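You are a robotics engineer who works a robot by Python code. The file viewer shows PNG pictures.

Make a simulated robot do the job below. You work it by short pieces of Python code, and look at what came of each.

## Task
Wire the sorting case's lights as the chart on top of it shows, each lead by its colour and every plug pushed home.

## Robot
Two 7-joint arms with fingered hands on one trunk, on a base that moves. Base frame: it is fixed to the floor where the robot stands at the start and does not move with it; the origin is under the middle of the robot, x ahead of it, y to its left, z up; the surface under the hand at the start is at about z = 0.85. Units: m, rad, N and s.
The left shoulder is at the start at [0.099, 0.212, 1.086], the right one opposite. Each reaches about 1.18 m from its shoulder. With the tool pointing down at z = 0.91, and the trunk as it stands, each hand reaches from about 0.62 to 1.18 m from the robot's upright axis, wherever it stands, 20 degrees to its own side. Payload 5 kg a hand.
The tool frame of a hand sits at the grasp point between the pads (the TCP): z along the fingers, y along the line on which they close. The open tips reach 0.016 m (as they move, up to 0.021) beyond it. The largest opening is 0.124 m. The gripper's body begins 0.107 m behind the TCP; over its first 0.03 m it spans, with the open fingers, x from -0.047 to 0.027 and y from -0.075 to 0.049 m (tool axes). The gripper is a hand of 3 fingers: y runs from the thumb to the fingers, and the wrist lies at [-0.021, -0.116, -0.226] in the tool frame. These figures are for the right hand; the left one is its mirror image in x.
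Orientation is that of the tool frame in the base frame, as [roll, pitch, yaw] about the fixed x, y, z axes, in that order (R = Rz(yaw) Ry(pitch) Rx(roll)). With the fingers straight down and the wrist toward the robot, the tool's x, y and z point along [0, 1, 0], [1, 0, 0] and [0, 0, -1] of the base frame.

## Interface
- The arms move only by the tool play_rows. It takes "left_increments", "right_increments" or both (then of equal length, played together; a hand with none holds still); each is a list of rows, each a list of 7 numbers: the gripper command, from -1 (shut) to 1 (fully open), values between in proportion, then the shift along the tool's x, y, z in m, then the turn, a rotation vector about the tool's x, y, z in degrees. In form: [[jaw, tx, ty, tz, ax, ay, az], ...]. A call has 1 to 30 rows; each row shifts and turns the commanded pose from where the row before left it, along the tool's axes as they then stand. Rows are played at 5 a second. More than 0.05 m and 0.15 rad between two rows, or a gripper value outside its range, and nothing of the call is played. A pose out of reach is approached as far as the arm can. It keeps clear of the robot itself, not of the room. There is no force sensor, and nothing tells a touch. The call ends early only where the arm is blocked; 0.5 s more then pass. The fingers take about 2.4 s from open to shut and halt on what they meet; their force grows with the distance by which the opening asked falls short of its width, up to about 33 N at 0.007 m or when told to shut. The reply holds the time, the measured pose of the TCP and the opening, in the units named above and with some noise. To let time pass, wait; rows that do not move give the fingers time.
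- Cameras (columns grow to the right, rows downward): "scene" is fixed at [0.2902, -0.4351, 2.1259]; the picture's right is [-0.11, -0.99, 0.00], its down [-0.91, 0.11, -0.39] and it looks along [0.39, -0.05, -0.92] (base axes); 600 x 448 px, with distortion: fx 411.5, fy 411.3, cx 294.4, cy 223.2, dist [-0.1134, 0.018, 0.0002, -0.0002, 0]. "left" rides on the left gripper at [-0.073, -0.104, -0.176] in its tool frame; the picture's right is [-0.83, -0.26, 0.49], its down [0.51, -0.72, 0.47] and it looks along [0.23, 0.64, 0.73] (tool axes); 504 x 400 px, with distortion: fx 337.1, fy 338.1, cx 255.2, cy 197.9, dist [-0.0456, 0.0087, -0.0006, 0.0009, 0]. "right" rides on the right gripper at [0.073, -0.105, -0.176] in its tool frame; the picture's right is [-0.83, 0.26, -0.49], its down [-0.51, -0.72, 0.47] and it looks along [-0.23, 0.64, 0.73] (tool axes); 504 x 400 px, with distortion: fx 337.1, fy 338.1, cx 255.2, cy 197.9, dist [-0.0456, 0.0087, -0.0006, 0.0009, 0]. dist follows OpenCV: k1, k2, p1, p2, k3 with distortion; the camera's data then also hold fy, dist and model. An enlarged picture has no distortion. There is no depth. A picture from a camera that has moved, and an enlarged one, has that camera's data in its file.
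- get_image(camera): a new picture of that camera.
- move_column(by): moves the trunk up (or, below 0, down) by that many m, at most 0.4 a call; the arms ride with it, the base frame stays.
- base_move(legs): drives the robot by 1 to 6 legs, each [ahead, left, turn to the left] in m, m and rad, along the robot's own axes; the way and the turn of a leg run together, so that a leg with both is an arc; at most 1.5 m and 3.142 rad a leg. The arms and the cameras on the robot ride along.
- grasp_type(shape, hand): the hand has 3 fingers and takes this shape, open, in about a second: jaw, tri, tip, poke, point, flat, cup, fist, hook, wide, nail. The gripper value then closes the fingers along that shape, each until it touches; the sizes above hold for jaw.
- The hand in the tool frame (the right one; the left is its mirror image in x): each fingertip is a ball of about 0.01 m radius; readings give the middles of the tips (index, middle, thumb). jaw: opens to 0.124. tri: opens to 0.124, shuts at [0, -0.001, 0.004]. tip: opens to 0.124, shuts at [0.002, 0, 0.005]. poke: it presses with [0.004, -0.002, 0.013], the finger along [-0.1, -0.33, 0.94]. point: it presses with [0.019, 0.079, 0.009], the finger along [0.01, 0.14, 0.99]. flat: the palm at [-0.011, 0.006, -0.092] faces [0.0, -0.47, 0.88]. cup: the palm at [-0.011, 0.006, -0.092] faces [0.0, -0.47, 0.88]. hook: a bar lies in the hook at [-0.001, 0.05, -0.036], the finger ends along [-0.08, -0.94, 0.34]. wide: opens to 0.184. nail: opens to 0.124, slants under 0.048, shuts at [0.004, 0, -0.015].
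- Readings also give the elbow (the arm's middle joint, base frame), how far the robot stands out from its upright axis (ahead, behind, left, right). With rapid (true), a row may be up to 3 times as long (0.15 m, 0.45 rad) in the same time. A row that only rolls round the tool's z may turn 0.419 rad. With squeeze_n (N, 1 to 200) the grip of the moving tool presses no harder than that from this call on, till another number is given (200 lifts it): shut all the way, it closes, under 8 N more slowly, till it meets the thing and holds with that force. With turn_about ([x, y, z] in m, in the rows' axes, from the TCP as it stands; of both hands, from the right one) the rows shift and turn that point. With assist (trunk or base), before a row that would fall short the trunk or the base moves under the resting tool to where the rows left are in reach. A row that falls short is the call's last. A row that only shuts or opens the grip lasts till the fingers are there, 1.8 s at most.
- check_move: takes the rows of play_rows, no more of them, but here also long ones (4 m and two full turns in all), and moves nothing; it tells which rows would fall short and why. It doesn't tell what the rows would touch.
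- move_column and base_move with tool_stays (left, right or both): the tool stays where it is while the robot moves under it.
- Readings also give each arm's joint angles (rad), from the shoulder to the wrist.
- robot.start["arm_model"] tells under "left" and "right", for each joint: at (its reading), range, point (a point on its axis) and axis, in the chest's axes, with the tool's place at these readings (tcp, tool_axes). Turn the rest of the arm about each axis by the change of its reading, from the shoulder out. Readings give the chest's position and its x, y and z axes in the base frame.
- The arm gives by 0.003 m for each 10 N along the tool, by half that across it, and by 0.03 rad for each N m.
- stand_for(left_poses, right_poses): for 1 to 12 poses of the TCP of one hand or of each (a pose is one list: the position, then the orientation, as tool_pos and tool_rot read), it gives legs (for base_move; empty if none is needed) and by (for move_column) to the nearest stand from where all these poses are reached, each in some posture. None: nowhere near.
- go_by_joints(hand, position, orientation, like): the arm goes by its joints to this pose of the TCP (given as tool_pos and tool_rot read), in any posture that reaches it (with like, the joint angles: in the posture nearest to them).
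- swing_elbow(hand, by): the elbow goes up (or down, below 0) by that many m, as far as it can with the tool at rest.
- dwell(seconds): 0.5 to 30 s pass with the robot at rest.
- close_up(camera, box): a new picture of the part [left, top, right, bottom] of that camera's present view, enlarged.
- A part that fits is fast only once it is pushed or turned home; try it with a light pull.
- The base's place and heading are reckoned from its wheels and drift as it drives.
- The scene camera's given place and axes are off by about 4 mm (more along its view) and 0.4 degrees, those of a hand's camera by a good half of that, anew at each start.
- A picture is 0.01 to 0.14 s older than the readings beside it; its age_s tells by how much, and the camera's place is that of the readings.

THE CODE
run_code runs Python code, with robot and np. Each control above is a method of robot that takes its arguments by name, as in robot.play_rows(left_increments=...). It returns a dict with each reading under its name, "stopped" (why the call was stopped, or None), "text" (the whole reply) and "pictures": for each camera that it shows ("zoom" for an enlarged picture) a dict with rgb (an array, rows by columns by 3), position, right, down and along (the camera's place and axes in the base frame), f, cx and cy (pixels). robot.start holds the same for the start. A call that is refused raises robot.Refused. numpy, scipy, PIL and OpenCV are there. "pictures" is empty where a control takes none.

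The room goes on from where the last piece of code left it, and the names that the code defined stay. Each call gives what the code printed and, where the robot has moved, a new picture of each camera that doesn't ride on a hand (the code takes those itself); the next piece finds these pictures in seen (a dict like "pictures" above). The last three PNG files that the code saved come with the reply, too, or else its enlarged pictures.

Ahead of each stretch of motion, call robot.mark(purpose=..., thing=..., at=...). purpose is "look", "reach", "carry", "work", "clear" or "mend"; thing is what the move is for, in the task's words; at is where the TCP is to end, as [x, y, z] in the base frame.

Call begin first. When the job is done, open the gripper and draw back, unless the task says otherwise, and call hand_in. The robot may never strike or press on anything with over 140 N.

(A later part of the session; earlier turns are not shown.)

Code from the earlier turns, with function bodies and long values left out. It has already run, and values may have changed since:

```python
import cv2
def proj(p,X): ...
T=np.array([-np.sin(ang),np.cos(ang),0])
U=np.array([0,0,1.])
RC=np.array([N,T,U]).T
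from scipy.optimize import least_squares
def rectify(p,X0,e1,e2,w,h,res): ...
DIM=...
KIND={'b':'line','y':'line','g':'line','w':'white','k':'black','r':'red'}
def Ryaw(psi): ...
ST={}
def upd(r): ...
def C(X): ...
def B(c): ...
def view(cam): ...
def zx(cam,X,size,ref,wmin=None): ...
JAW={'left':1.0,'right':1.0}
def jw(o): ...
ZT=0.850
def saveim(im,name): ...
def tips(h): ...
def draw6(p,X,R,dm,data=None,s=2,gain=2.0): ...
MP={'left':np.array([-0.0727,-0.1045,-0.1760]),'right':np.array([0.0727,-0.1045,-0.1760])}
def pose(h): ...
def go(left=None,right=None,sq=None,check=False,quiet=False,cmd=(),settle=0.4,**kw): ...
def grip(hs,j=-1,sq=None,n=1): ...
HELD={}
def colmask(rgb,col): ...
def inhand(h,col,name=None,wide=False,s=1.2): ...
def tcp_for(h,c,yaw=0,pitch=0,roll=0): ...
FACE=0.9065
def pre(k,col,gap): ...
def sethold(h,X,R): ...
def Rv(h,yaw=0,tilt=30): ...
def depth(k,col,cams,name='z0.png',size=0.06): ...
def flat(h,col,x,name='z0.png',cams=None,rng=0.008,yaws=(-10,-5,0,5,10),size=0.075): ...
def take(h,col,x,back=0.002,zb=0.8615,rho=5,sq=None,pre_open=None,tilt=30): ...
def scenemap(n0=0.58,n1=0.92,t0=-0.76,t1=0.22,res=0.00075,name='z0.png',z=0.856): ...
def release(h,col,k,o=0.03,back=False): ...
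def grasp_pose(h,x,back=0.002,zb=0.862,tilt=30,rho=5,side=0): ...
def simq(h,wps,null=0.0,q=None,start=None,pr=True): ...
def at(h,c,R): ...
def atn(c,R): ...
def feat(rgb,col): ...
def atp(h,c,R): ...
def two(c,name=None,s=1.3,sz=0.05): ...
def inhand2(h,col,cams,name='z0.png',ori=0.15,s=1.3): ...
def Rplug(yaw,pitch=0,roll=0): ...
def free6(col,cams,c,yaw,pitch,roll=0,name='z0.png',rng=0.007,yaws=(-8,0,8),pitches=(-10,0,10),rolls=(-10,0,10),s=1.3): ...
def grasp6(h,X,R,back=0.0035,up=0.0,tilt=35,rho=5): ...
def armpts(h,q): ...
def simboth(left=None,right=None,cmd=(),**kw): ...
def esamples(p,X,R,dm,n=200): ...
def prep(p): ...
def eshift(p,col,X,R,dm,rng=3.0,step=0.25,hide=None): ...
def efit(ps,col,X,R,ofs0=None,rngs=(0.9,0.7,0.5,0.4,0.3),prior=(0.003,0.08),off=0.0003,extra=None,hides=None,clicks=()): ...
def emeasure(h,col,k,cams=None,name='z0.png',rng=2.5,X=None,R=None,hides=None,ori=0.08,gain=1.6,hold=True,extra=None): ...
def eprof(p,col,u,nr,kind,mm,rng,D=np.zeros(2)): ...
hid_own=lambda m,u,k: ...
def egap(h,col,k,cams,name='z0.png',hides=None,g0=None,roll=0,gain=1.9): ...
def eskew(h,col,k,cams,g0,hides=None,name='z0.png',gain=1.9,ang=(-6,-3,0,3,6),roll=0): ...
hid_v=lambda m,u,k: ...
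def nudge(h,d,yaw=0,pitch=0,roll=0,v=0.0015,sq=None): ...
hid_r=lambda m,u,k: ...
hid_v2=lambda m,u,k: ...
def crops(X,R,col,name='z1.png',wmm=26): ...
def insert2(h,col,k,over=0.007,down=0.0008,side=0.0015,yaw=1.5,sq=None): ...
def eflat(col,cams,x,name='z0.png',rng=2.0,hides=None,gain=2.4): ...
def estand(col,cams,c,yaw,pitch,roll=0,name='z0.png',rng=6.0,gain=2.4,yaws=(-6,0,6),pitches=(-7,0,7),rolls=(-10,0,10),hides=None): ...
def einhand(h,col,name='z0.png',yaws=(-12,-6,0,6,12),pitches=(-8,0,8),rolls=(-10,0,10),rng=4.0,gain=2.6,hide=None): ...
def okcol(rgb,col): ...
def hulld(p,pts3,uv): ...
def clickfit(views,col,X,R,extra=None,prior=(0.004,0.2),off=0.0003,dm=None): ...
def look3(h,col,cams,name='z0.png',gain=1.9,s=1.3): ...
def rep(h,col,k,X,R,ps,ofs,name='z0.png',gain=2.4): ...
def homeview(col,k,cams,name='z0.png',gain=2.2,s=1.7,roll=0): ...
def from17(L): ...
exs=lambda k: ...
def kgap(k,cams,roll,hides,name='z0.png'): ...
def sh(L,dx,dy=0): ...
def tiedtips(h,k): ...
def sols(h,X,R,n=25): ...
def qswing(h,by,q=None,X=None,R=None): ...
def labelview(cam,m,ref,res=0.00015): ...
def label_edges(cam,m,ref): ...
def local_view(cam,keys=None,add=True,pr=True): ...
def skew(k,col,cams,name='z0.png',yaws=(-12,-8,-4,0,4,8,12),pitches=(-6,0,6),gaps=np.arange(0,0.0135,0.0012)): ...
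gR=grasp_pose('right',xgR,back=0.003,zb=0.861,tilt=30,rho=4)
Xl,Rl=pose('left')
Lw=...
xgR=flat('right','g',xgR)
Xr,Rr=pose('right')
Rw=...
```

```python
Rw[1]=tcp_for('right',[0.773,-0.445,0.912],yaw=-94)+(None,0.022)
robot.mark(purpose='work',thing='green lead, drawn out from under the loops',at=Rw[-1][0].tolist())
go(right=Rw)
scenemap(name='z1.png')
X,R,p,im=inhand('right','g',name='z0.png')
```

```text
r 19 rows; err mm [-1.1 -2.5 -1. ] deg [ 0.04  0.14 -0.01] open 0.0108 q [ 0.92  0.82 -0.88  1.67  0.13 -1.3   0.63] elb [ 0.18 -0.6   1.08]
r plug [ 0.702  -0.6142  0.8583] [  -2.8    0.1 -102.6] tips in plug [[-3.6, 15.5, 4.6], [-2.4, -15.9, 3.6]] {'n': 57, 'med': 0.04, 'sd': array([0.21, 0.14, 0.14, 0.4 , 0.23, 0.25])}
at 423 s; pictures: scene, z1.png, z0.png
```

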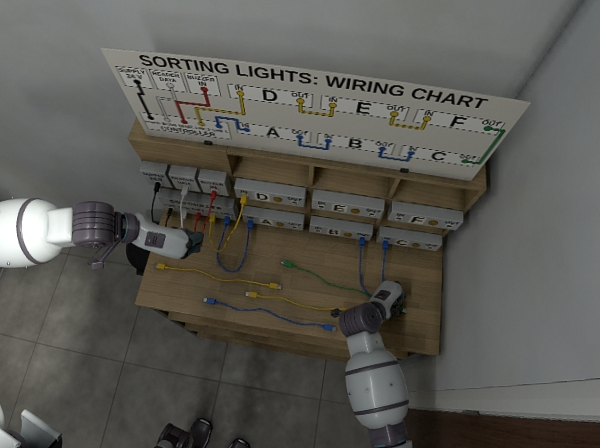

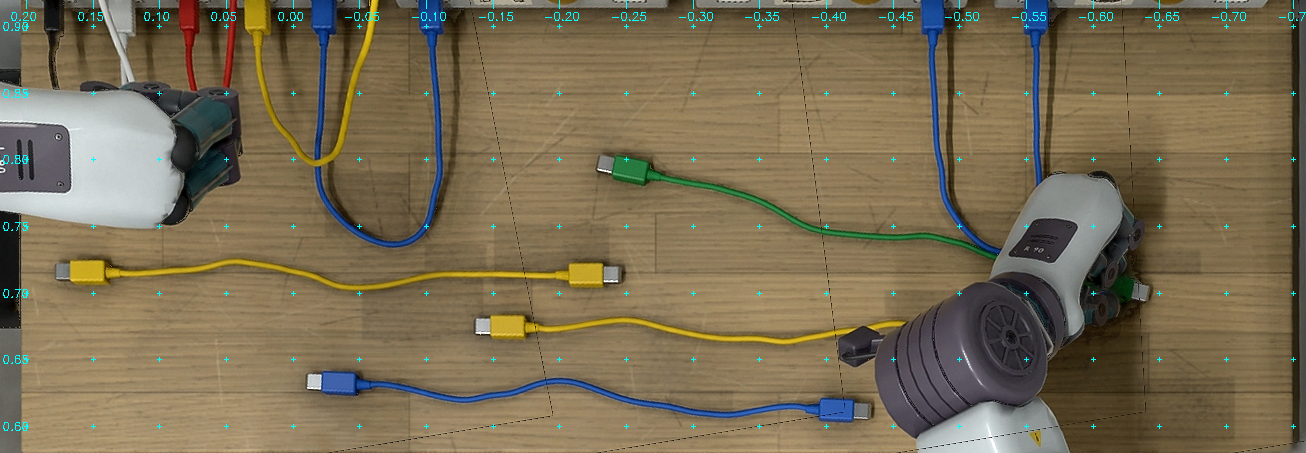

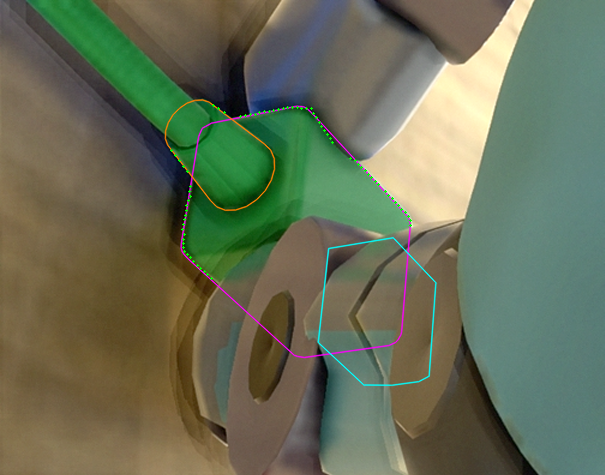

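```python
xgL=flat('right','g',np.array([0.792,-0.253,np.radians(80)]),cams=['scene','left'],name='z2.png')
gL=grasp_pose('left',xgL,back=0.003,zb=0.861,tilt=36,rho=0)
Xr,Rr=pose('right')
robot.mark(purpose='clear',thing='green lead, right plug',at=(Xr+0.04*U).tolist())
upd(robot.play_rows(right_increments=[[jw(0.026),0,0,0,0,0,0]])); JAW['right']=jw(0.026)
Rw=[(Xr+0.035*U,Rr),at('right',[0.745,-0.43,0.95],Rv('right',-100,-3)),(gL[0]+0.03*U,gL[1],jw(0.028))]
q=simboth(None,Rw,v=0.04); print(q)
robot.mark(purpose='reach',thing='green lead, left plug',at=gL[0].tolist())
go(right=Rw,v=0.04)
xgL=flat('right','g',xgL,cams=['right'])
p=zx('scene',B([0.72,-0.54,0.86]),0.14,view('scene')); saveim(cv2.resize(np.clip(p['rgb']*1.6,0,255).astype(np.uint8),None,fx=1.2,fy=1.2),'z1.png')
```

```text
flat g [ 0.7915 -0.2536] 77.3 98 0.84
1: gap 0.379(9,5) wall 0.091  marg 0.70 q6 -1.31
2: gap 0.373(9,5) wall 0.086  marg 0.66 q6 -1.34
3: gap 0.369(9,12) wall 0.080  marg 0.69 q6 -1.32
4: gap 0.352(9,12) wall 0.078  marg 0.70 q6 -1.31
5: gap 0.329(9,12) wall 0.082  marg 0.70 q6 -1.31
6: gap 0.304(9,12) wall 0.088  marg 0.70 q6 -1.31
7: gap 0.281(9,12) wall 0.097  marg 0.71 q6 -1.30
8: gap 0.264(9,12) wall 0.107  marg 0.73 q6 -1.28
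9: gap 0.252(9,12) wall 0.117  marg 0.73 q6 -1.24
10: gap 0.242(9,12) wall 0.129  marg 0.74 q6 -1.20
11: gap 0.232(9,12) wall 0.143  marg 0.76 q6 -1.14
12: gap 0.225(9,12) wall 0.160  marg 0.78 q6 -1.08
13: gap 0.221(9,12) wall 0.178  marg 0.81 q6 -1.00
14: gap 0.220(9,12) wall 0.191  marg 0.84 q6 -0.95
15: gap 0.220(9,12) wall 0.195  marg 0.85 q6 -0.93
15: gap 0.220(9,12) wall 0.195  marg 0.85 q6 -0.93
{'left': array([ 1.89 ,  1.169, -1.564,  2.199,  1.456, -0.775, -0.597]), 'right': array([ 0.8002,  0.5225, -0.6387,  1.6664,  0.8325, -0.9347,  0.747 ])}
r 15 rows; err mm [ 2.5  0.9 -2.7] deg [ 0.42 -0.06  0.17] open 0.026 q [ 0.8   0.52 -0.64  1.66  0.84 -0.93  0.74] elb [ 0.23 -0.49  0.99]
flat g [ 0.7917 -0.2541] 77.7 54 0.29
at 428 s; pictures: scene, z2.png, z0.png, z1.png
```

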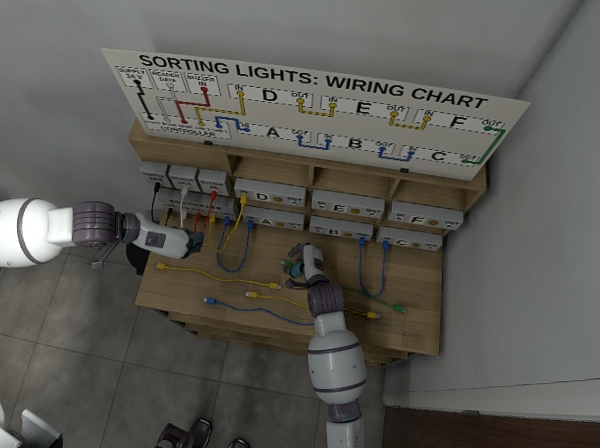

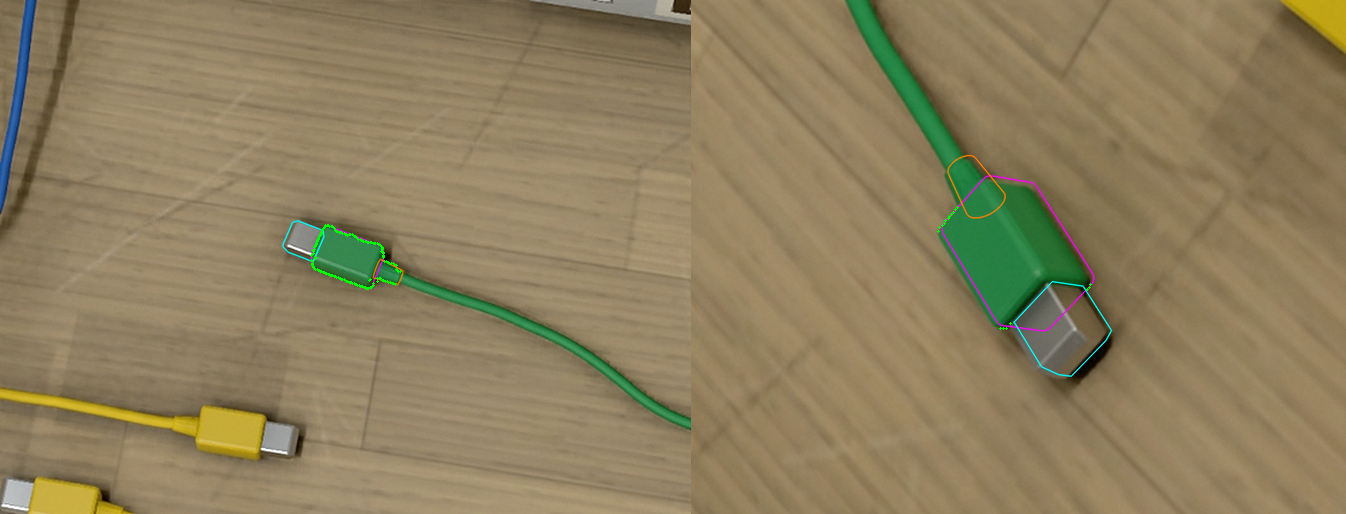

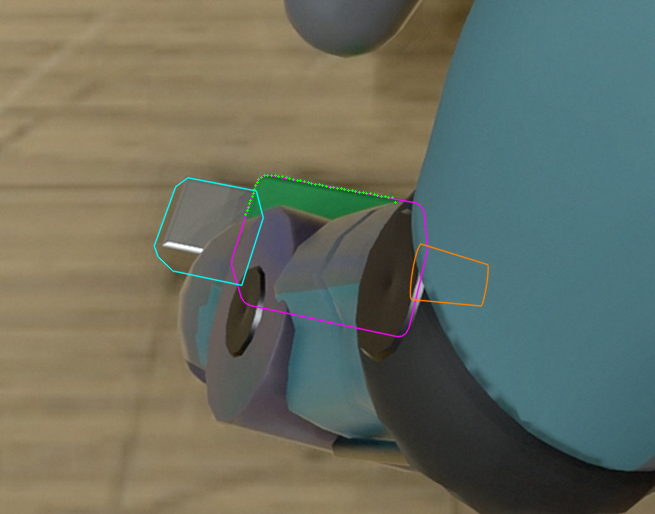

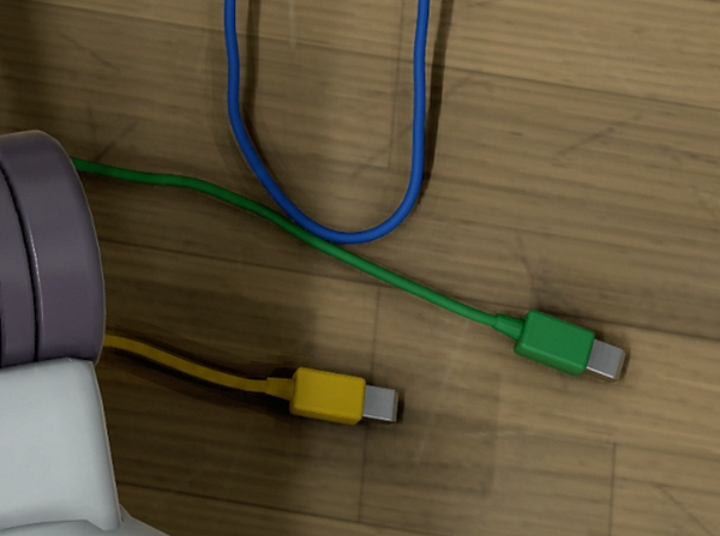

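```python
def takeL(h,col,x,back=0.003,zb=0.861,rho=0,sq=19,pre_open=0.025,tilt=36):
    dm=DIM[KIND[col]]; Xg,Rg=grasp_pose('left',x,back=back,zb=zb,rho=rho,tilt=tilt); X,R=pose(h); j=jw(pre_open)
    wp=[(Xg,Rg,j,0.008)]
    if X[2]-Xg[2]>0.015: wp=[(Xg+0.013*U,Rg,j,0.016)]+wp
    go(**{h:wp}); print(tips(h)[[0,2]].round(4).tolist())
    grip([h],sq=sq); grip([h],sq=sq); tp=tips(h)[[0,2]]; print(tp.round(4).tolist())
    Xp=B([x[0],x[1],ZT+dm['H']/2+0.001]); Rp_=Ryaw(x[2]); Xp=Xp+Rp_[:,1]*((B(tp.mean(0))-Xp)@Rp_[:,1]); sethold(h,Xp,Rp_)
takeL('right','g',xgL,back=0.003,zb=0.861)
X,R=inhand2('right','g',['left','right','scene'],ori=0.15)
```

```text
r 4 rows; err mm [-2.7 -1.   2.3] deg [-0.15 -0.05 -0.21] open 0.0241 q [ 0.78  0.52 -0.64  1.63  0.83 -0.89  0.72] elb [ 0.22 -0.49  0.98]
[[0.811, -0.2606, 0.8634], [0.7661, -0.2524, 0.8639]]
r open 0.0083 tips [0.0044, 0.0126, 0.0045] [0.0005, -0.0184, 0.0038] dev [-2.7 -0.7  2.1]
r open 0.0083 tips [0.0044, 0.0126, 0.0045] [0.0008, -0.016, 0.0043] dev [-2.7 -0.8  2.1]
[[0.8019, -0.2572, 0.8657], [0.7733, -0.2539, 0.8637]]
r plug [ 0.7882 -0.253   0.8581] [-1.5  0.4 82.1] tips in plug [[-2.3, -14.3, 7.2], [-3.0, 14.5, 6.0]] {'n': [74, 66, 35], 'inl': 136, 'off': array([ 0.5,  0.2,  0.4, -0.2,  0.4, -0.4])}
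at 432 s; pictures: scene
```

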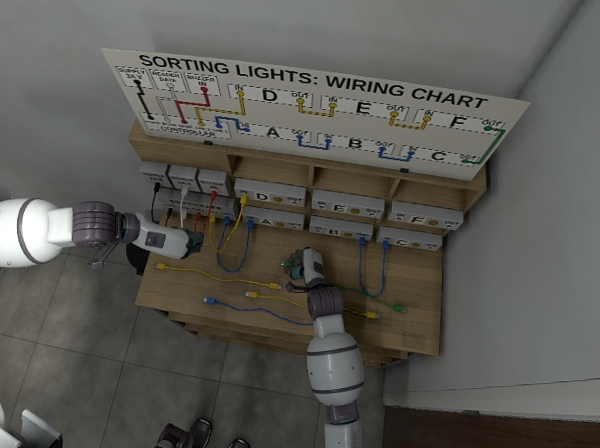

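```python
Xt,Rt=pose('right')
for i in range(3):
    v=robot.get_image(camera='right')['pictures']['right']; print(((np.array(v['position'])-(Xt+Rt@MP['right']))@RC*1e3).round(2))
X=Xt+Rt@HELD['right'][0]; R=Rt@HELD['right'][1]
ps=[zx(c,X,0.05,local_view(c,pr=True)) for c in('left','right')]
saveim(np.hstack([cv2.resize(draw6(p,X,R,DIM['line'] if 'line' in DIM else DIM[KIND['g']],None,s=1,gain=1.8),(655,515)) for p in ps]),'z1.png')
```

```text
[-0. -0.  0.]
[-0. -0.  0.]
[-0. -0.  0.]
   left tie BZR[ 0.4 -0.5] bad [] labels  shift [ 0.1 -0.2  0.2]
   right tie L1[-0.8  0.4] Ain[-0.9  0.4] Aout[-1.2  0.5] bad [] labels Al:-0.1 Ar:-0.1 At:0.0 Ab:0.1 Br:-0.0 Bt:0.0 shift [ 0.5  0.9 -0.7]
at 432 s; pictures: z1.png
```

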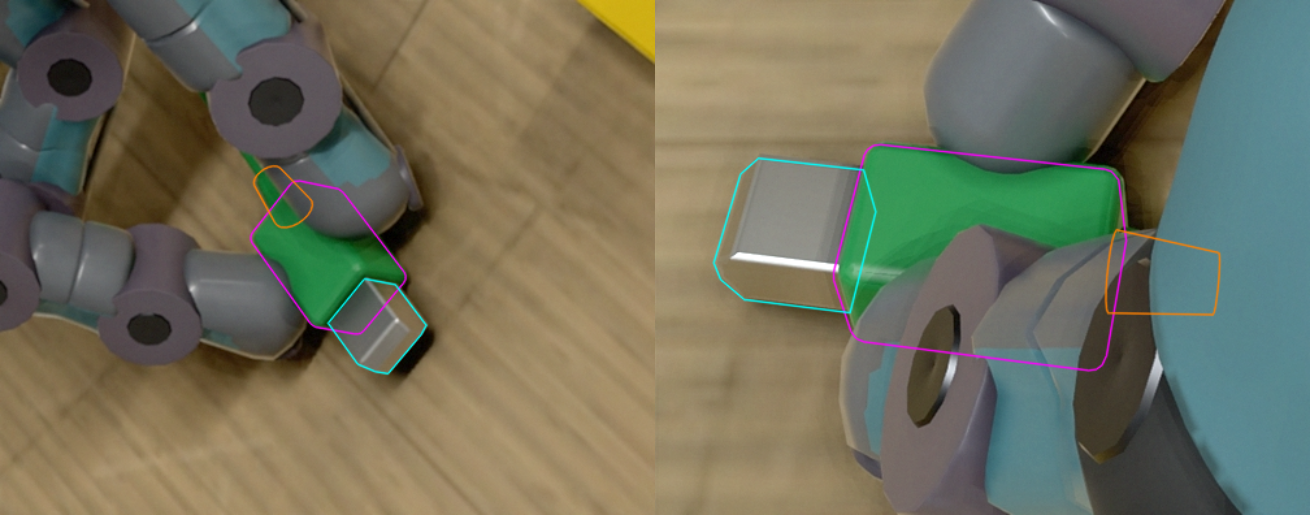

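```python
Xt,Rt=pose('right'); Xp=Xt+Rt@HELD['right'][0]; Rp=Rt@HELD['right'][1]
robot.mark(purpose='mend',thing='green plug, deeper pinch',at=(Xt-0.003*U).tolist())
upd(robot.play_rows(right_increments=[[jw(0.021),0,0,0,0,0,0]])); JAW['right']=jw(0.021)
go(right=[(Xt-0.0032*U-0.0005*Rp[:,0],Rt)],v=0.004)
grip(['right'],sq=20); grip(['right'],sq=20); print(tips('right')[[0,2]].round(4))
sethold('right',Xp-0.0005*U,Rp)
X,R=inhand2('right','g',['left','right'],ori=0.15,name='z1.png')
```

```text
r 1 rows; err mm [1.3 1.  1.7] deg [ 0.22  0.11 -0.06] open 0.023 q [ 0.78  0.52 -0.64  1.63  0.83 -0.89  0.72] elb [ 0.22 -0.49  0.98]
r open 0.0075 tips [0.0026, 0.0115, 0.0063] [0.0031, -0.0188, 0.0038] dev [1.1 0.7 1.1]
r open 0.0072 tips [0.0026, 0.0115, 0.0063] [0.0031, -0.0188, 0.0038] dev [1.1 0.8 1.2]
[[ 0.8017 -0.257   0.8611]
 [ 0.7719 -0.2515  0.8635]]
r plug [ 0.7869 -0.2523  0.858 ] [-0.  -0.5 79.1] tips in plug [[-1.8, -15.4, 3.2], [-2.0, 14.9, 5.6]] {'n': [74, 67], 'inl': 110, 'off': array([ 0.5, -0.3,  0.2, -0. ])}
at 436 s; pictures: scene, z1.png
```

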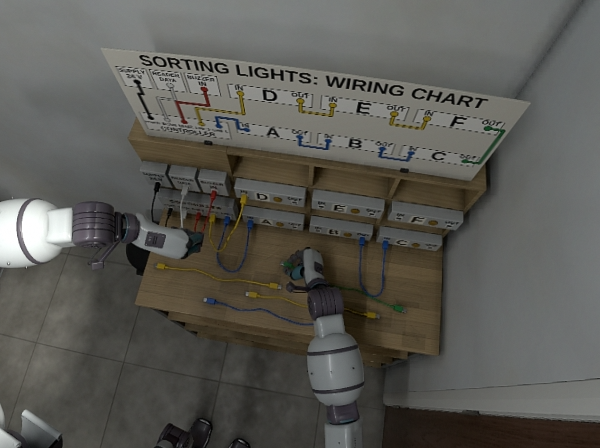

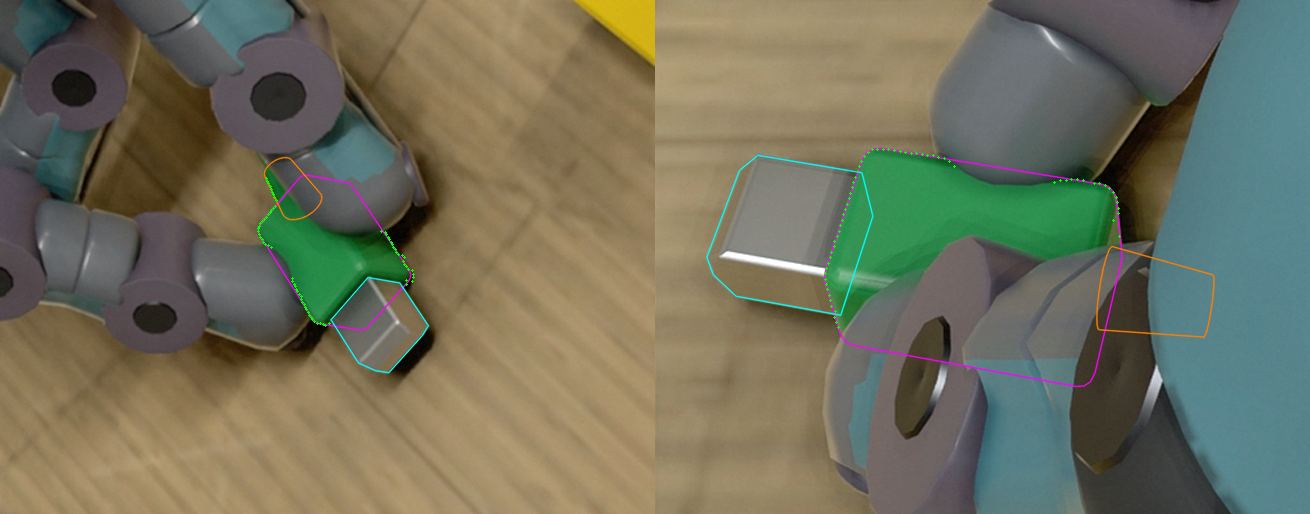

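```python
Xt,Rt=pose('right')
Rw=[(Xt+0.02*U,Rt,None,0.015),tcp_for('right',[0.752,-0.30,0.98],yaw=74,pitch=-10),tcp_for('right',[0.745,-0.335,1.12],yaw=55,pitch=-20),tcp_for('right',[0.79,-0.37,1.195],yaw=15,pitch=-22)]
q=simboth(None,Rw,v=0.028); print(q)
go(right=Rw,v=0.028,check=True)
Rw2=[tcp_for('right',[0.805,-0.47,1.17],yaw=0,pitch=-20),tcp_for('right',[0.825,-0.61,1.06],yaw=-5,pitch=-12),tcp_for('right',[0.84,-0.68,0.95],yaw=-3,pitch=-3),tcp_for('right',pre('Cout','g',0.012))]
simq('right',Rw2,q=q['right'],start=Rw[-1][:2],null=0.002)
```

```text
1: gap 0.235(9,12) wall 0.200  marg 0.88 q6 -0.89
2: gap 0.231(9,12) wall 0.198  marg 0.87 q6 -0.91
3: gap 0.226(9,12) wall 0.195  marg 0.85 q6 -0.92
4: gap 0.229(9,12) wall 0.188  marg 0.81 q6 -0.93
5: gap 0.240(9,12) wall 0.177  marg 0.77 q6 -0.93
6: gap 0.254(9,12) wall 0.164  marg 0.72 q6 -0.94
7: gap 0.268(9,12) wall 0.155  marg 0.69 q6 -0.94
8: gap 0.274(9,12) wall 0.151  marg 0.65 q6 -0.95
9: gap 0.279(9,12) wall 0.148  marg 0.60 q6 -0.97
10: gap 0.276(9,10) wall 0.147  marg 0.55 q6 -1.00
11: gap 0.273(9,10) wall 0.147  marg 0.51 q6 -1.03
12: gap 0.271(9,10) wall 0.148  marg 0.48 q6 -1.06
13: gap 0.271(9,10) wall 0.152  marg 0.45 q6 -1.10
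14: gap 0.268(9,10) wall 0.161  marg 0.41 q6 -1.17
15: gap 0.265(9,10) wall 0.171  marg 0.38 q6 -1.25
16: gap 0.262(9,10) wall 0.182  marg 0.36 q6 -1.33
17: gap 0.259(9,10) wall 0.195  marg 0.35 q6 -1.41
18: gap 0.257(9,10) wall 0.208  marg 0.36 q6 -1.48
19: gap 0.239(8,5) wall 0.222  marg 0.38 q6 -1.55
20: gap 0.226(8,5) wall 0.231  marg 0.39 q6 -1.59
21: gap 0.221(8,5) wall 0.235  marg 0.40 q6 -1.60
21: gap 0.221(8,5) wall 0.235  marg 0.40 q6 -1.60
{'left': array([ 1.892,  1.169, -1.564,  2.199,  1.456, -0.777, -0.597]), 'right': array([ 0.878 ,  0.3861, -0.4078,  2.1151, -0.0453, -1.6009,  1.8452])}
21 rows: every row is in reach
right fingertips at the last pose, as now bent (base frame): [[0.66, -0.581, 1.196], [0.59, -0.564, 1.223], [0.66, -0.551, 1.197]]
r [ 0.796 -0.474  1.174] err 0.0000 margin 0.36 q [ 0.89  0.39 -0.37  1.98 -0.19 -1.64  1.91] elb [ 0.28 -0.46  1.  ] wrist [ 0.6  -0.35  1.29] cam [ 0.69 -0.37  1.33]
r [ 0.816 -0.613  1.065] err 0.0000 margin 0.55 q [ 0.86  0.46 -0.3   1.69 -0.14 -1.46  1.89] elb [ 0.26 -0.49  1.  ] wrist [ 0.65 -0.48  1.2 ] cam [ 0.75 -0.5   1.24]
r [ 0.832 -0.683  0.956] err 0.0000 margin 0.72 q [ 0.88  0.48 -0.31  1.41 -0.08 -1.29  1.79] elb [ 0.26 -0.5   1.01] wrist [ 0.69 -0.56  1.12] cam [ 0.79 -0.58  1.14]
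r [ 0.861 -0.699  0.903] err 0.0000 margin 0.85 q [ 0.94  0.45 -0.34  1.2  -0.06 -1.16  1.73] elb [ 0.29 -0.49  1.02] wrist [ 0.72 -0.58  1.07] cam [ 0.82 -0.59  1.09]
at 436 s; pictures: scene
```

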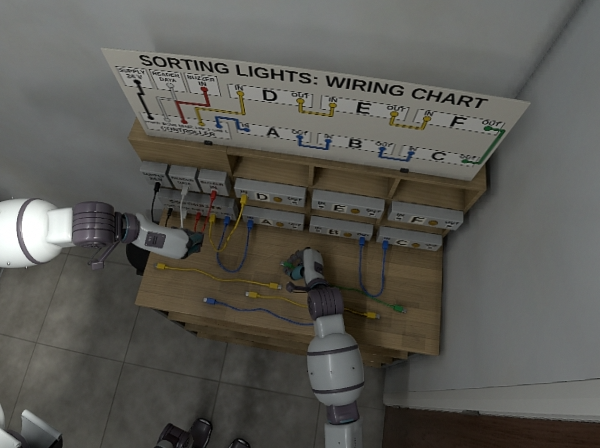

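```python
robot.mark(purpose='carry',thing='green lead to C OUT',at=tcp_for('right',pre('Cout','g',0.012))[0].tolist())
go(right=[Rw[0],Rw[1],tcp_for('right',[0.745,-0.325,1.07],yaw=62,pitch=-16)],v=0.028)
def wide(cams,c,size,name='z0.png',gain=1.6,s=1.15):
    ims=[]
    for cam in cams:
        v=view(cam); p=zx(cam,B(c),size,v) or v
        ims.append(cv2.resize(np.clip(p['rgb']*gain,0,255).astype(np.uint8),(int(p['rgb'].shape[1]*448*s/p['rgb'].shape[0]),int(448*s))))
    saveim(np.hstack(ims),name)
wide(['left','scene'],[0.73,-0.46,0.93],0.33)
```

```text
r 11 rows; err mm [ 2.5  1.2 -2.2] deg [-0.26 -0.12  0.18] open 0.0071 q [ 0.71  0.65 -0.36  1.98  0.82 -1.03  1.16] elb [ 0.17 -0.54  1.01]
at 439 s; pictures: scene, z0.png
```

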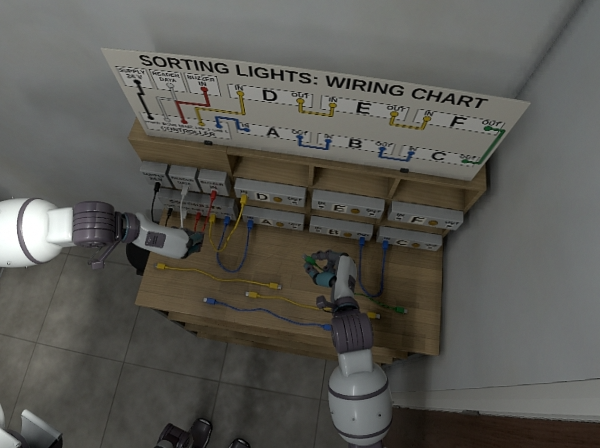

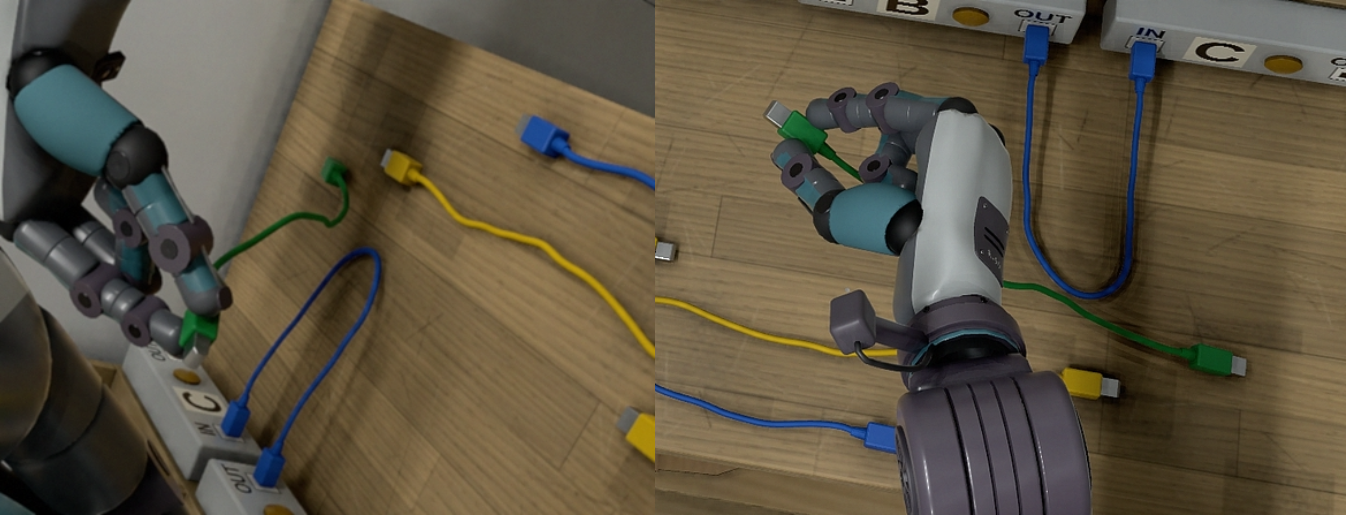

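```python
Rw=[tcp_for('right',[0.765,-0.335,1.14],yaw=46,pitch=-20),tcp_for('right',[0.80,-0.37,1.197],yaw=15,pitch=-22)]
go(right=Rw,v=0.018,w=0.09,cmd=('right',),settle=0.8)
wide(['left','scene'],[0.73,-0.42,0.95],0.4)
```

```text
r 13 rows; err mm [ 0.9  0.7 -0.7] deg [-0.31  0.03 -0.05] open 0.0001 q [ 0.88  0.36 -0.4   2.09 -0.07 -1.59  1.82] elb [ 0.29 -0.45  0.99]
at 442 s; pictures: scene, z0.png
```

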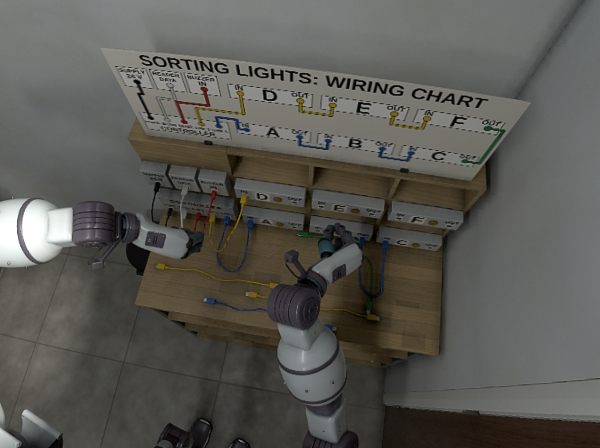

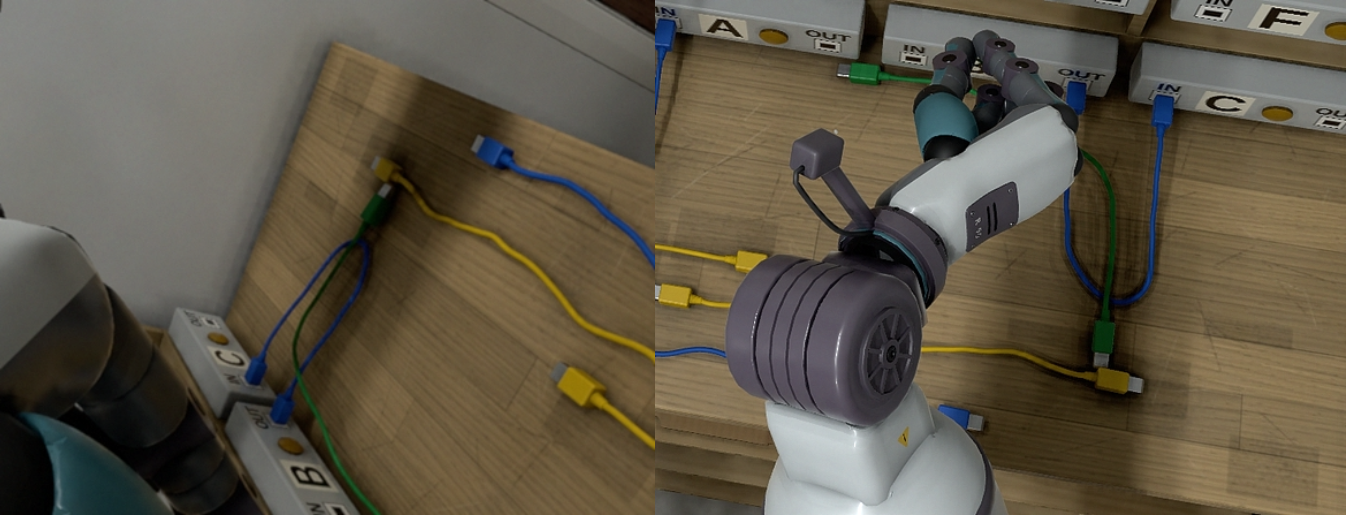

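```python
scenemap(n0=0.6,n1=0.92,t0=-0.76,t1=-0.15,res=0.0005,name='z0.png')
vr=view('right'); vl=view('left')
saveim(np.hstack([cv2.resize(np.clip(v['rgb']*1.5,0,255).astype(np.uint8),None,fx=1.4,fy=1.4) for v in(vr,vl)]),'z1.png')
```

```text
at 442 s; pictures: z0.png, z1.png
```

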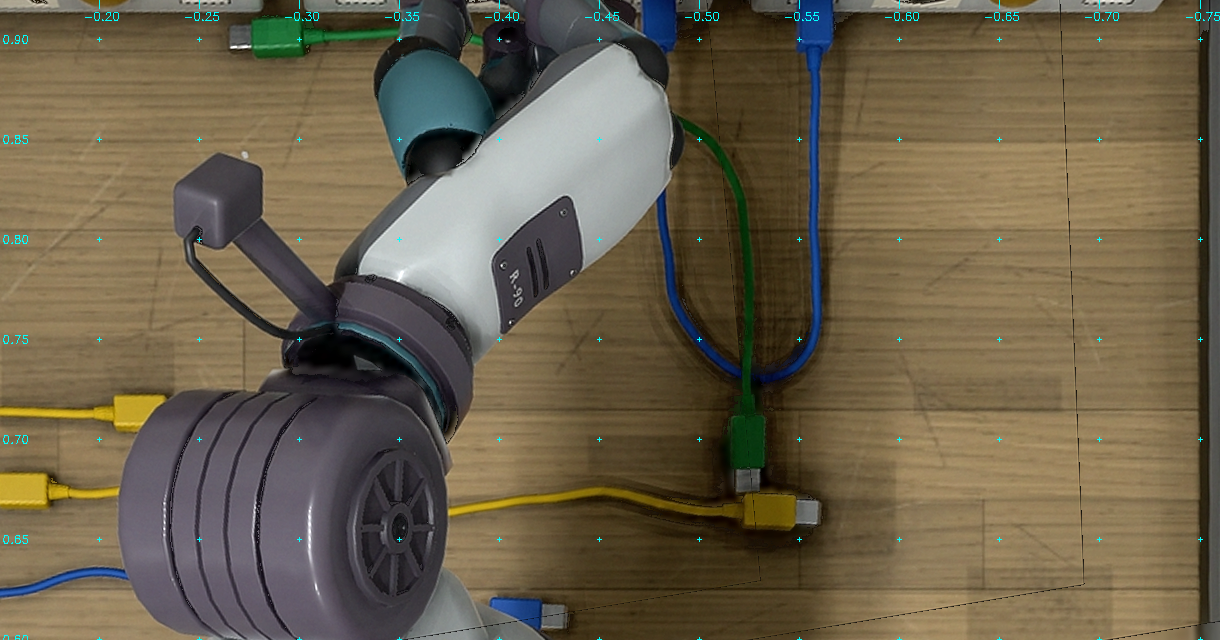

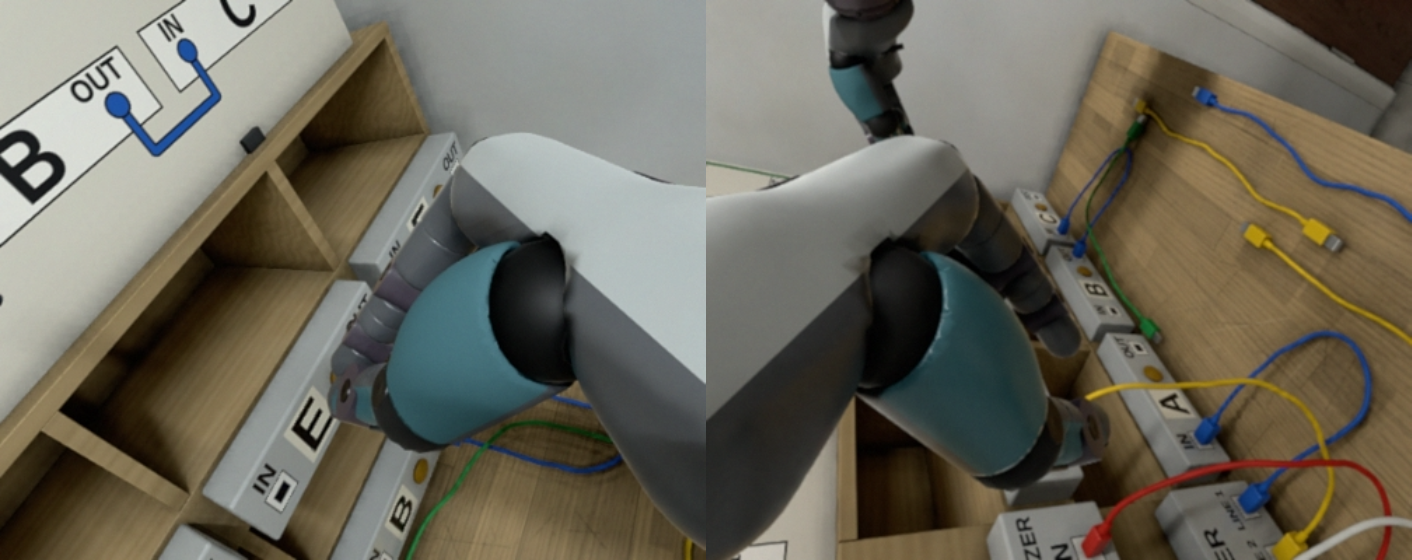

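```python
xgA=flat('right','g',np.array([0.9005,-0.288,np.radians(88)]),cams=['scene','left'],name='z0.png')
rs=local_view('scene',pr=False); vl=local_view('left',pr=True)
c=B([FACE,-0.293,0.89]); ims=[]
for cam,v in(('scene',rs),('left',vl)):
    p=zx(cam,c,0.1,v); im,xs,ys=rectify(p,c,-T,-U,0.12,0.1,0.0002); im=np.clip(im*1.7,0,255).astype(np.uint8)
    for t_ in(-0.27,-0.28,-0.29,-0.30,-0.31): u=int(300+(-0.293-t_)/0.0002); cv2.line(im,(u,0),(u,30),(255,0,0),1); cv2.putText(im,str(t_),(u-22,45),0,0.38,(255,0,0),1)
    for z_ in(0.87,0.875,0.88): w=int(250+(0.89-z_)/0.0002); cv2.line(im,(0,w),(60,w),(255,0,0),1); cv2.putText(im,str(z_),(62,w+4),0,0.4,(255,0,0),1)
    ims.append(im)
saveim(np.hstack(ims),'z1.png'); print(ST['right_fingertips'])
```

```text
flat g [ 0.9007 -0.2892] 92.1 103 0.87
   left tie BZR[ 0.4 -0.4] bad [] labels  shift [ 0.  -0.3  0.2]
[[0.0034, 0.0076, 0.0056], [-0.0118, -0.005, -0.0571], [-0.0016, -0.0104, 0.0037]]
at 442 s; pictures: z0.png, z1.png
```

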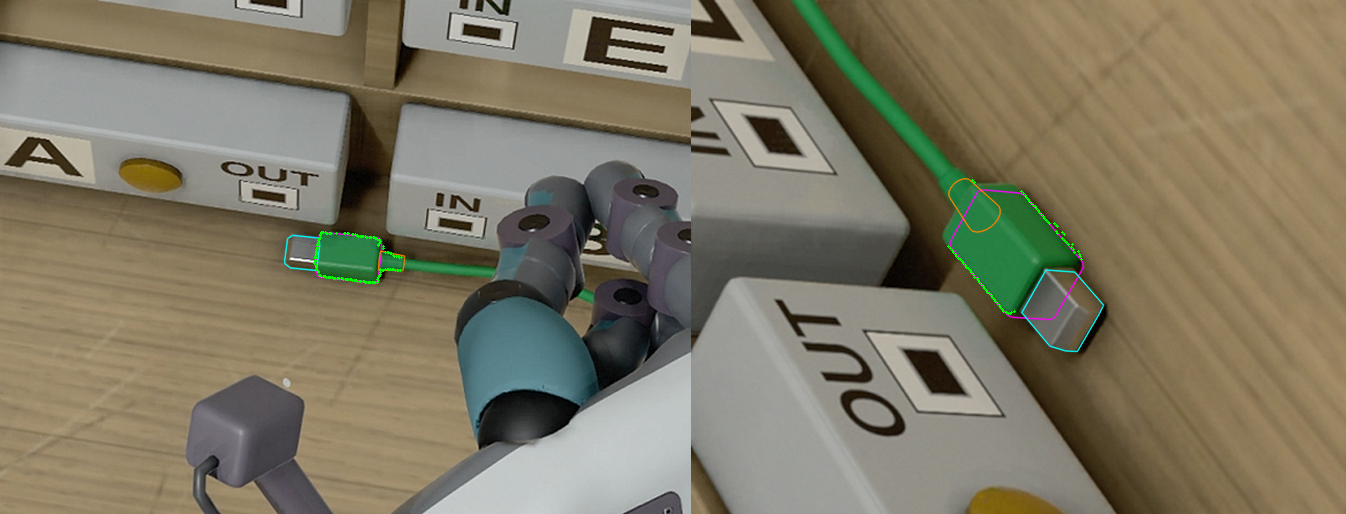

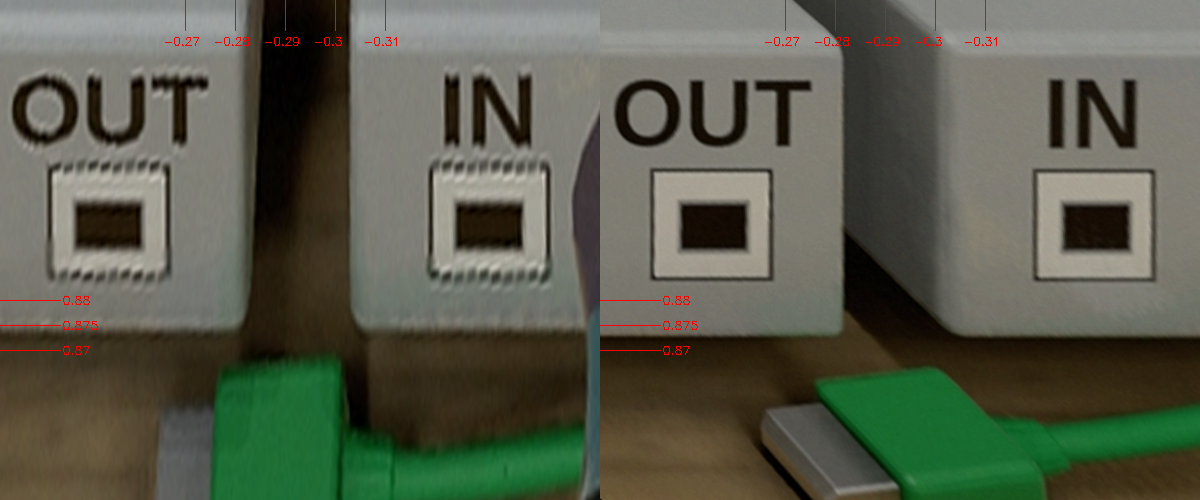

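```python
import linecache
ks=[k for k in linecache.cache if not k.endswith('.py')]
print(len(ks),ks[-3:])
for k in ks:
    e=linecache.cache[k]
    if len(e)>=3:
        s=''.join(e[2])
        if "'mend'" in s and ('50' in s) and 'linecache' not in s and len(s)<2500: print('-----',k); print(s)
```

```text
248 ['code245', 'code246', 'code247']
at 442 s; pictures: none, as the robot has not moved
```

```python
def cordfit(col,cams,init,name='z0.png',size=0.22,zmin=0.852):
    from scipy.interpolate import CubicSpline
    from scipy.spatial import cKDTree
    init=np.array(init,float); cen=B(init.mean(0)); ps=[]; trees=[]
    for cam in cams:
        v=local_view(cam,pr=False); p=zx(cam,cen,size,v) or v; m=(colmask(p['rgb'],col)>0).astype(np.uint8)
        dt=cv2.distanceTransform(m,cv2.DIST_L2,5); mm=p['f']/((cen-p['position'])@p['along'])/1000
        ridge=(dt>=cv2.dilate(dt,np.ones((3,3)))-0.45)&(dt>0.9*mm)&(dt<3.2*mm); yy,xx=np.nonzero(ridge)
        ps.append((p,mm)); trees.append(np.c_[xx,yy].astype(float))
    s=np.r_[0,np.cumsum(np.linalg.norm(np.diff(init,axis=0),axis=1))]; ss=np.linspace(0,s[-1],400); x=init.ravel().copy()
    for rg in(25,15,8,5,3):
        P=CubicSpline(s,x.reshape(-1,3))(ss); PB=np.array([B(c) for c in P]); D=[]
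        for (p,mm),pts in zip(ps,trees):
            uv=proj(p,PB); d,j=cKDTree(uv).query(pts); ok=(d<rg*mm)&(j>0)&(j<399); tg=np.gradient(uv,axis=0); nr=np.c_[-tg[:,1],tg[:,0]]; nr/=np.linalg.norm(nr,axis=1,keepdims=True)
            D.append((pts[ok],j[ok],nr[j[ok]]))
        def res(x):
            Q=x.reshape(-1,3); P=CubicSpline(s,Q)(ss); PB=B([0,0,0])+P@RC.T
            return np.concatenate([((proj(p,PB[j])-pts)*nr).sum(1)/mm for (p,mm),(pts,j,nr) in zip(ps,D)]+[(x-init.ravel())/0.01,np.minimum(Q[:,2]-zmin,0)/0.0002,np.diff(Q-init,2,axis=0).ravel()/0.004])
        x=least_squares(res,x,loss='soft_l1',x_scale=0.001).x
    Q=x.reshape(-1,3); P=CubicSpline(s,Q)(ss); ims=[]
    for p,mm in ps:
        im=np.clip(p['rgb']*1.6,0,255).astype(np.uint8)
        for u,v in proj(p,B([0,0,0])+P[::8]@RC.T): cv2.circle(im,(int(u),int(v)),1,(255,0,255),-1)
        ims.append(cv2.resize(im,(int(im.shape[1]*400/im.shape[0]),400)))
    saveim(np.hstack(ims),name); print(Q.round(4).tolist()); return P
P=cordfit('g',['right','left','scene'],[[0.9015,-0.315,0.857],[0.901,-0.355,0.859],[0.893,-0.40,0.868],[0.878,-0.445,0.888],[0.845,-0.485,0.90],[0.805,-0.51,0.895],[0.765,-0.518,0.885],[0.722,-0.521,0.874]],size=0.26)
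```

```text
[[0.898, -0.3278, 0.8595], [0.9008, -0.3548, 0.865], [0.8946, -0.3866, 0.8718], [0.8785, -0.411, 0.8831], [0.8458, -0.4839, 0.898], [0.8103, -0.5151, 0.8891], [0.7671, -0.5217, 0.8766], [0.7219, -0.5218, 0.8669]]
at 442 s; pictures: z0.png
```

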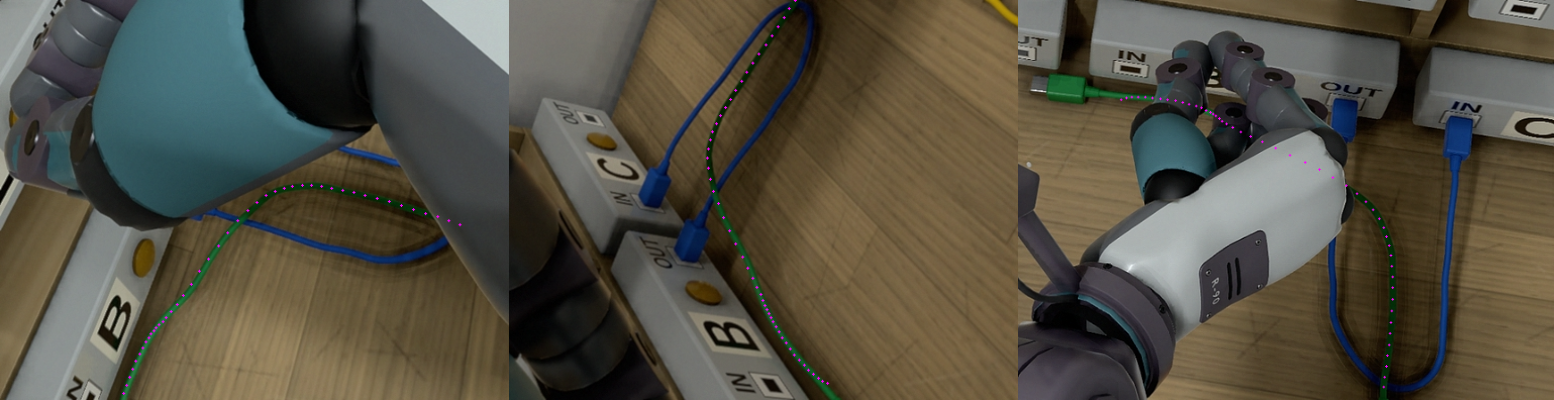

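```python
ft=np.array(ST['right_fingertips']); mid=ft[[0,2]].mean(0); Rh=Rv('left',-15,41)
def tp_(c,R=Rh): return (B(c)-R@mid,R)
print([(C(tp_([0.887,-0.425,0.875])[0]+Rh@f)).round(4) for f in ft], C(tp_([0.887,-0.425,0.875])[0]+Rh@MP['right']))
Rw=[tp_([0.835,-0.41,1.02],Rv('left',-5,46))+(None,0.035),tp_([0.881,-0.425,0.925])+(None,0.028),tp_([0.886,-0.425,0.895])+(None,0.012),tp_([0.886,-0.423,0.874])+(None,0.008)]
q=simboth(None,Rw); print(q)
simq('right',[tp_([0.86,-0.35,0.8625]),tp_([0.82,-0.32,0.8625])],q=q['right'],start=Rw[-1][:2],null=0.002)
go(right=Rw,check=True)
```

```text
[array([ 0.8871, -0.4343,  0.8759]), array([ 0.8395, -0.4086,  0.9133]), array([ 0.8869, -0.4157,  0.8741])] [ 0.8515 -0.3088  1.0584]
1: gap 0.214(8,5) wall 0.248  marg 0.42 q6 -1.59
2: gap 0.207(8,5) wall 0.253  marg 0.41 q6 -1.59
3: gap 0.197(9,5) wall 0.261  marg 0.41 q6 -1.60
4: gap 0.183(9,5) wall 0.270  marg 0.41 q6 -1.60
5: gap 0.173(9,5) wall 0.279  marg 0.40 q6 -1.61
6: gap 0.165(9,5) wall 0.290  marg 0.39 q6 -1.62
7: gap 0.160(9,5) wall 0.297  marg 0.38 q6 -1.63
8: gap 0.162(9,5) wall 0.294  marg 0.39 q6 -1.61
9: gap 0.168(9,5) wall 0.291  marg 0.41 q6 -1.60
10: gap 0.176(9,5) wall 0.289  marg 0.42 q6 -1.59
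11: gap 0.183(9,5) wall 0.289  marg 0.42 q6 -1.59
12: gap 0.190(9,5) wall 0.289  marg 0.44 q6 -1.57
13: gap 0.196(9,5) wall 0.289  marg 0.45 q6 -1.55
14: gap 0.201(9,5) wall 0.289  marg 0.47 q6 -1.54
15: gap 0.206(9,5) wall 0.290  marg 0.48 q6 -1.52
16: gap 0.209(9,5) wall 0.290  marg 0.49 q6 -1.51
17: gap 0.211(9,5) wall 0.291  marg 0.50 q6 -1.51
18: gap 0.211(9,5) wall 0.291  marg 0.50 q6 -1.51
18: gap 0.211(9,5) wall 0.291  marg 0.50 q6 -1.51
{'left': array([ 1.894,  1.169, -1.564,  2.199,  1.456, -0.777, -0.597]), 'right': array([ 0.8475,  0.1077, -0.4894,  1.3417, -0.5224, -1.505 ,  2.1746])}
r [ 0.856 -0.35   0.865] err 0.0000 margin 0.43 q [ 0.78  0.05 -0.53  1.42 -0.6  -1.58  2.21] elb [ 0.3  -0.3   0.94] wrist [ 0.73 -0.2   1.02] cam [ 0.82 -0.23  1.05]
r [ 0.816 -0.32   0.865] err 0.0000 margin 0.37 q [ 0.7   0.04 -0.55  1.54 -0.65 -1.64  2.19] elb [ 0.27 -0.28  0.92] wrist [ 0.69 -0.17  1.02] cam [ 0.78 -0.2   1.05]
18 rows: every row is in reach
right fingertips at the last pose, as now bent (base frame): [[0.74, -0.65, 0.875], [0.7, -0.614, 0.912], [0.744, -0.635, 0.872]]
at 442 s; pictures: scene
```

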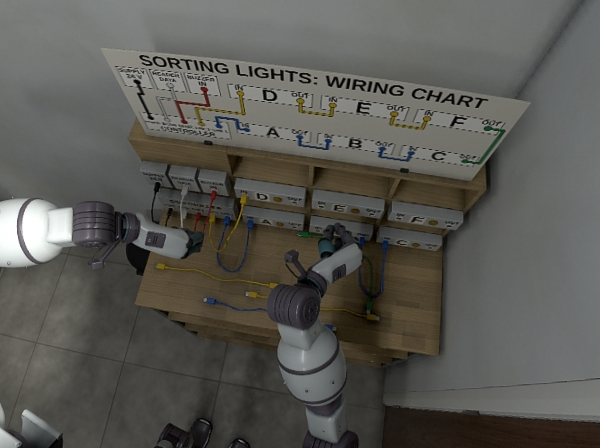

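```python
robot.mark(purpose='mend',thing='green lead, draw the fallen plug away from the face',at=tp_([0.82,-0.32,0.863])[0].tolist())
go(right=Rw); print(tips('right').round(4))
wide(['left','right'],[0.875,-0.39,0.875],0.16,gain=1.9)
```

```text
r 18 rows; err mm [ 0.5  0.1 -2.6] deg [ 0.03  0.04 -0.04] open 0.0001 q [ 0.87  0.14 -0.55  1.34 -0.47 -1.52  2.22] elb [ 0.32 -0.35  0.97]
[[ 0.8878 -0.4284  0.8733]
 [ 0.8298 -0.4052  0.9202]
 [ 0.8845 -0.4157  0.8708]]
at 447 s; pictures: scene, z0.png
```

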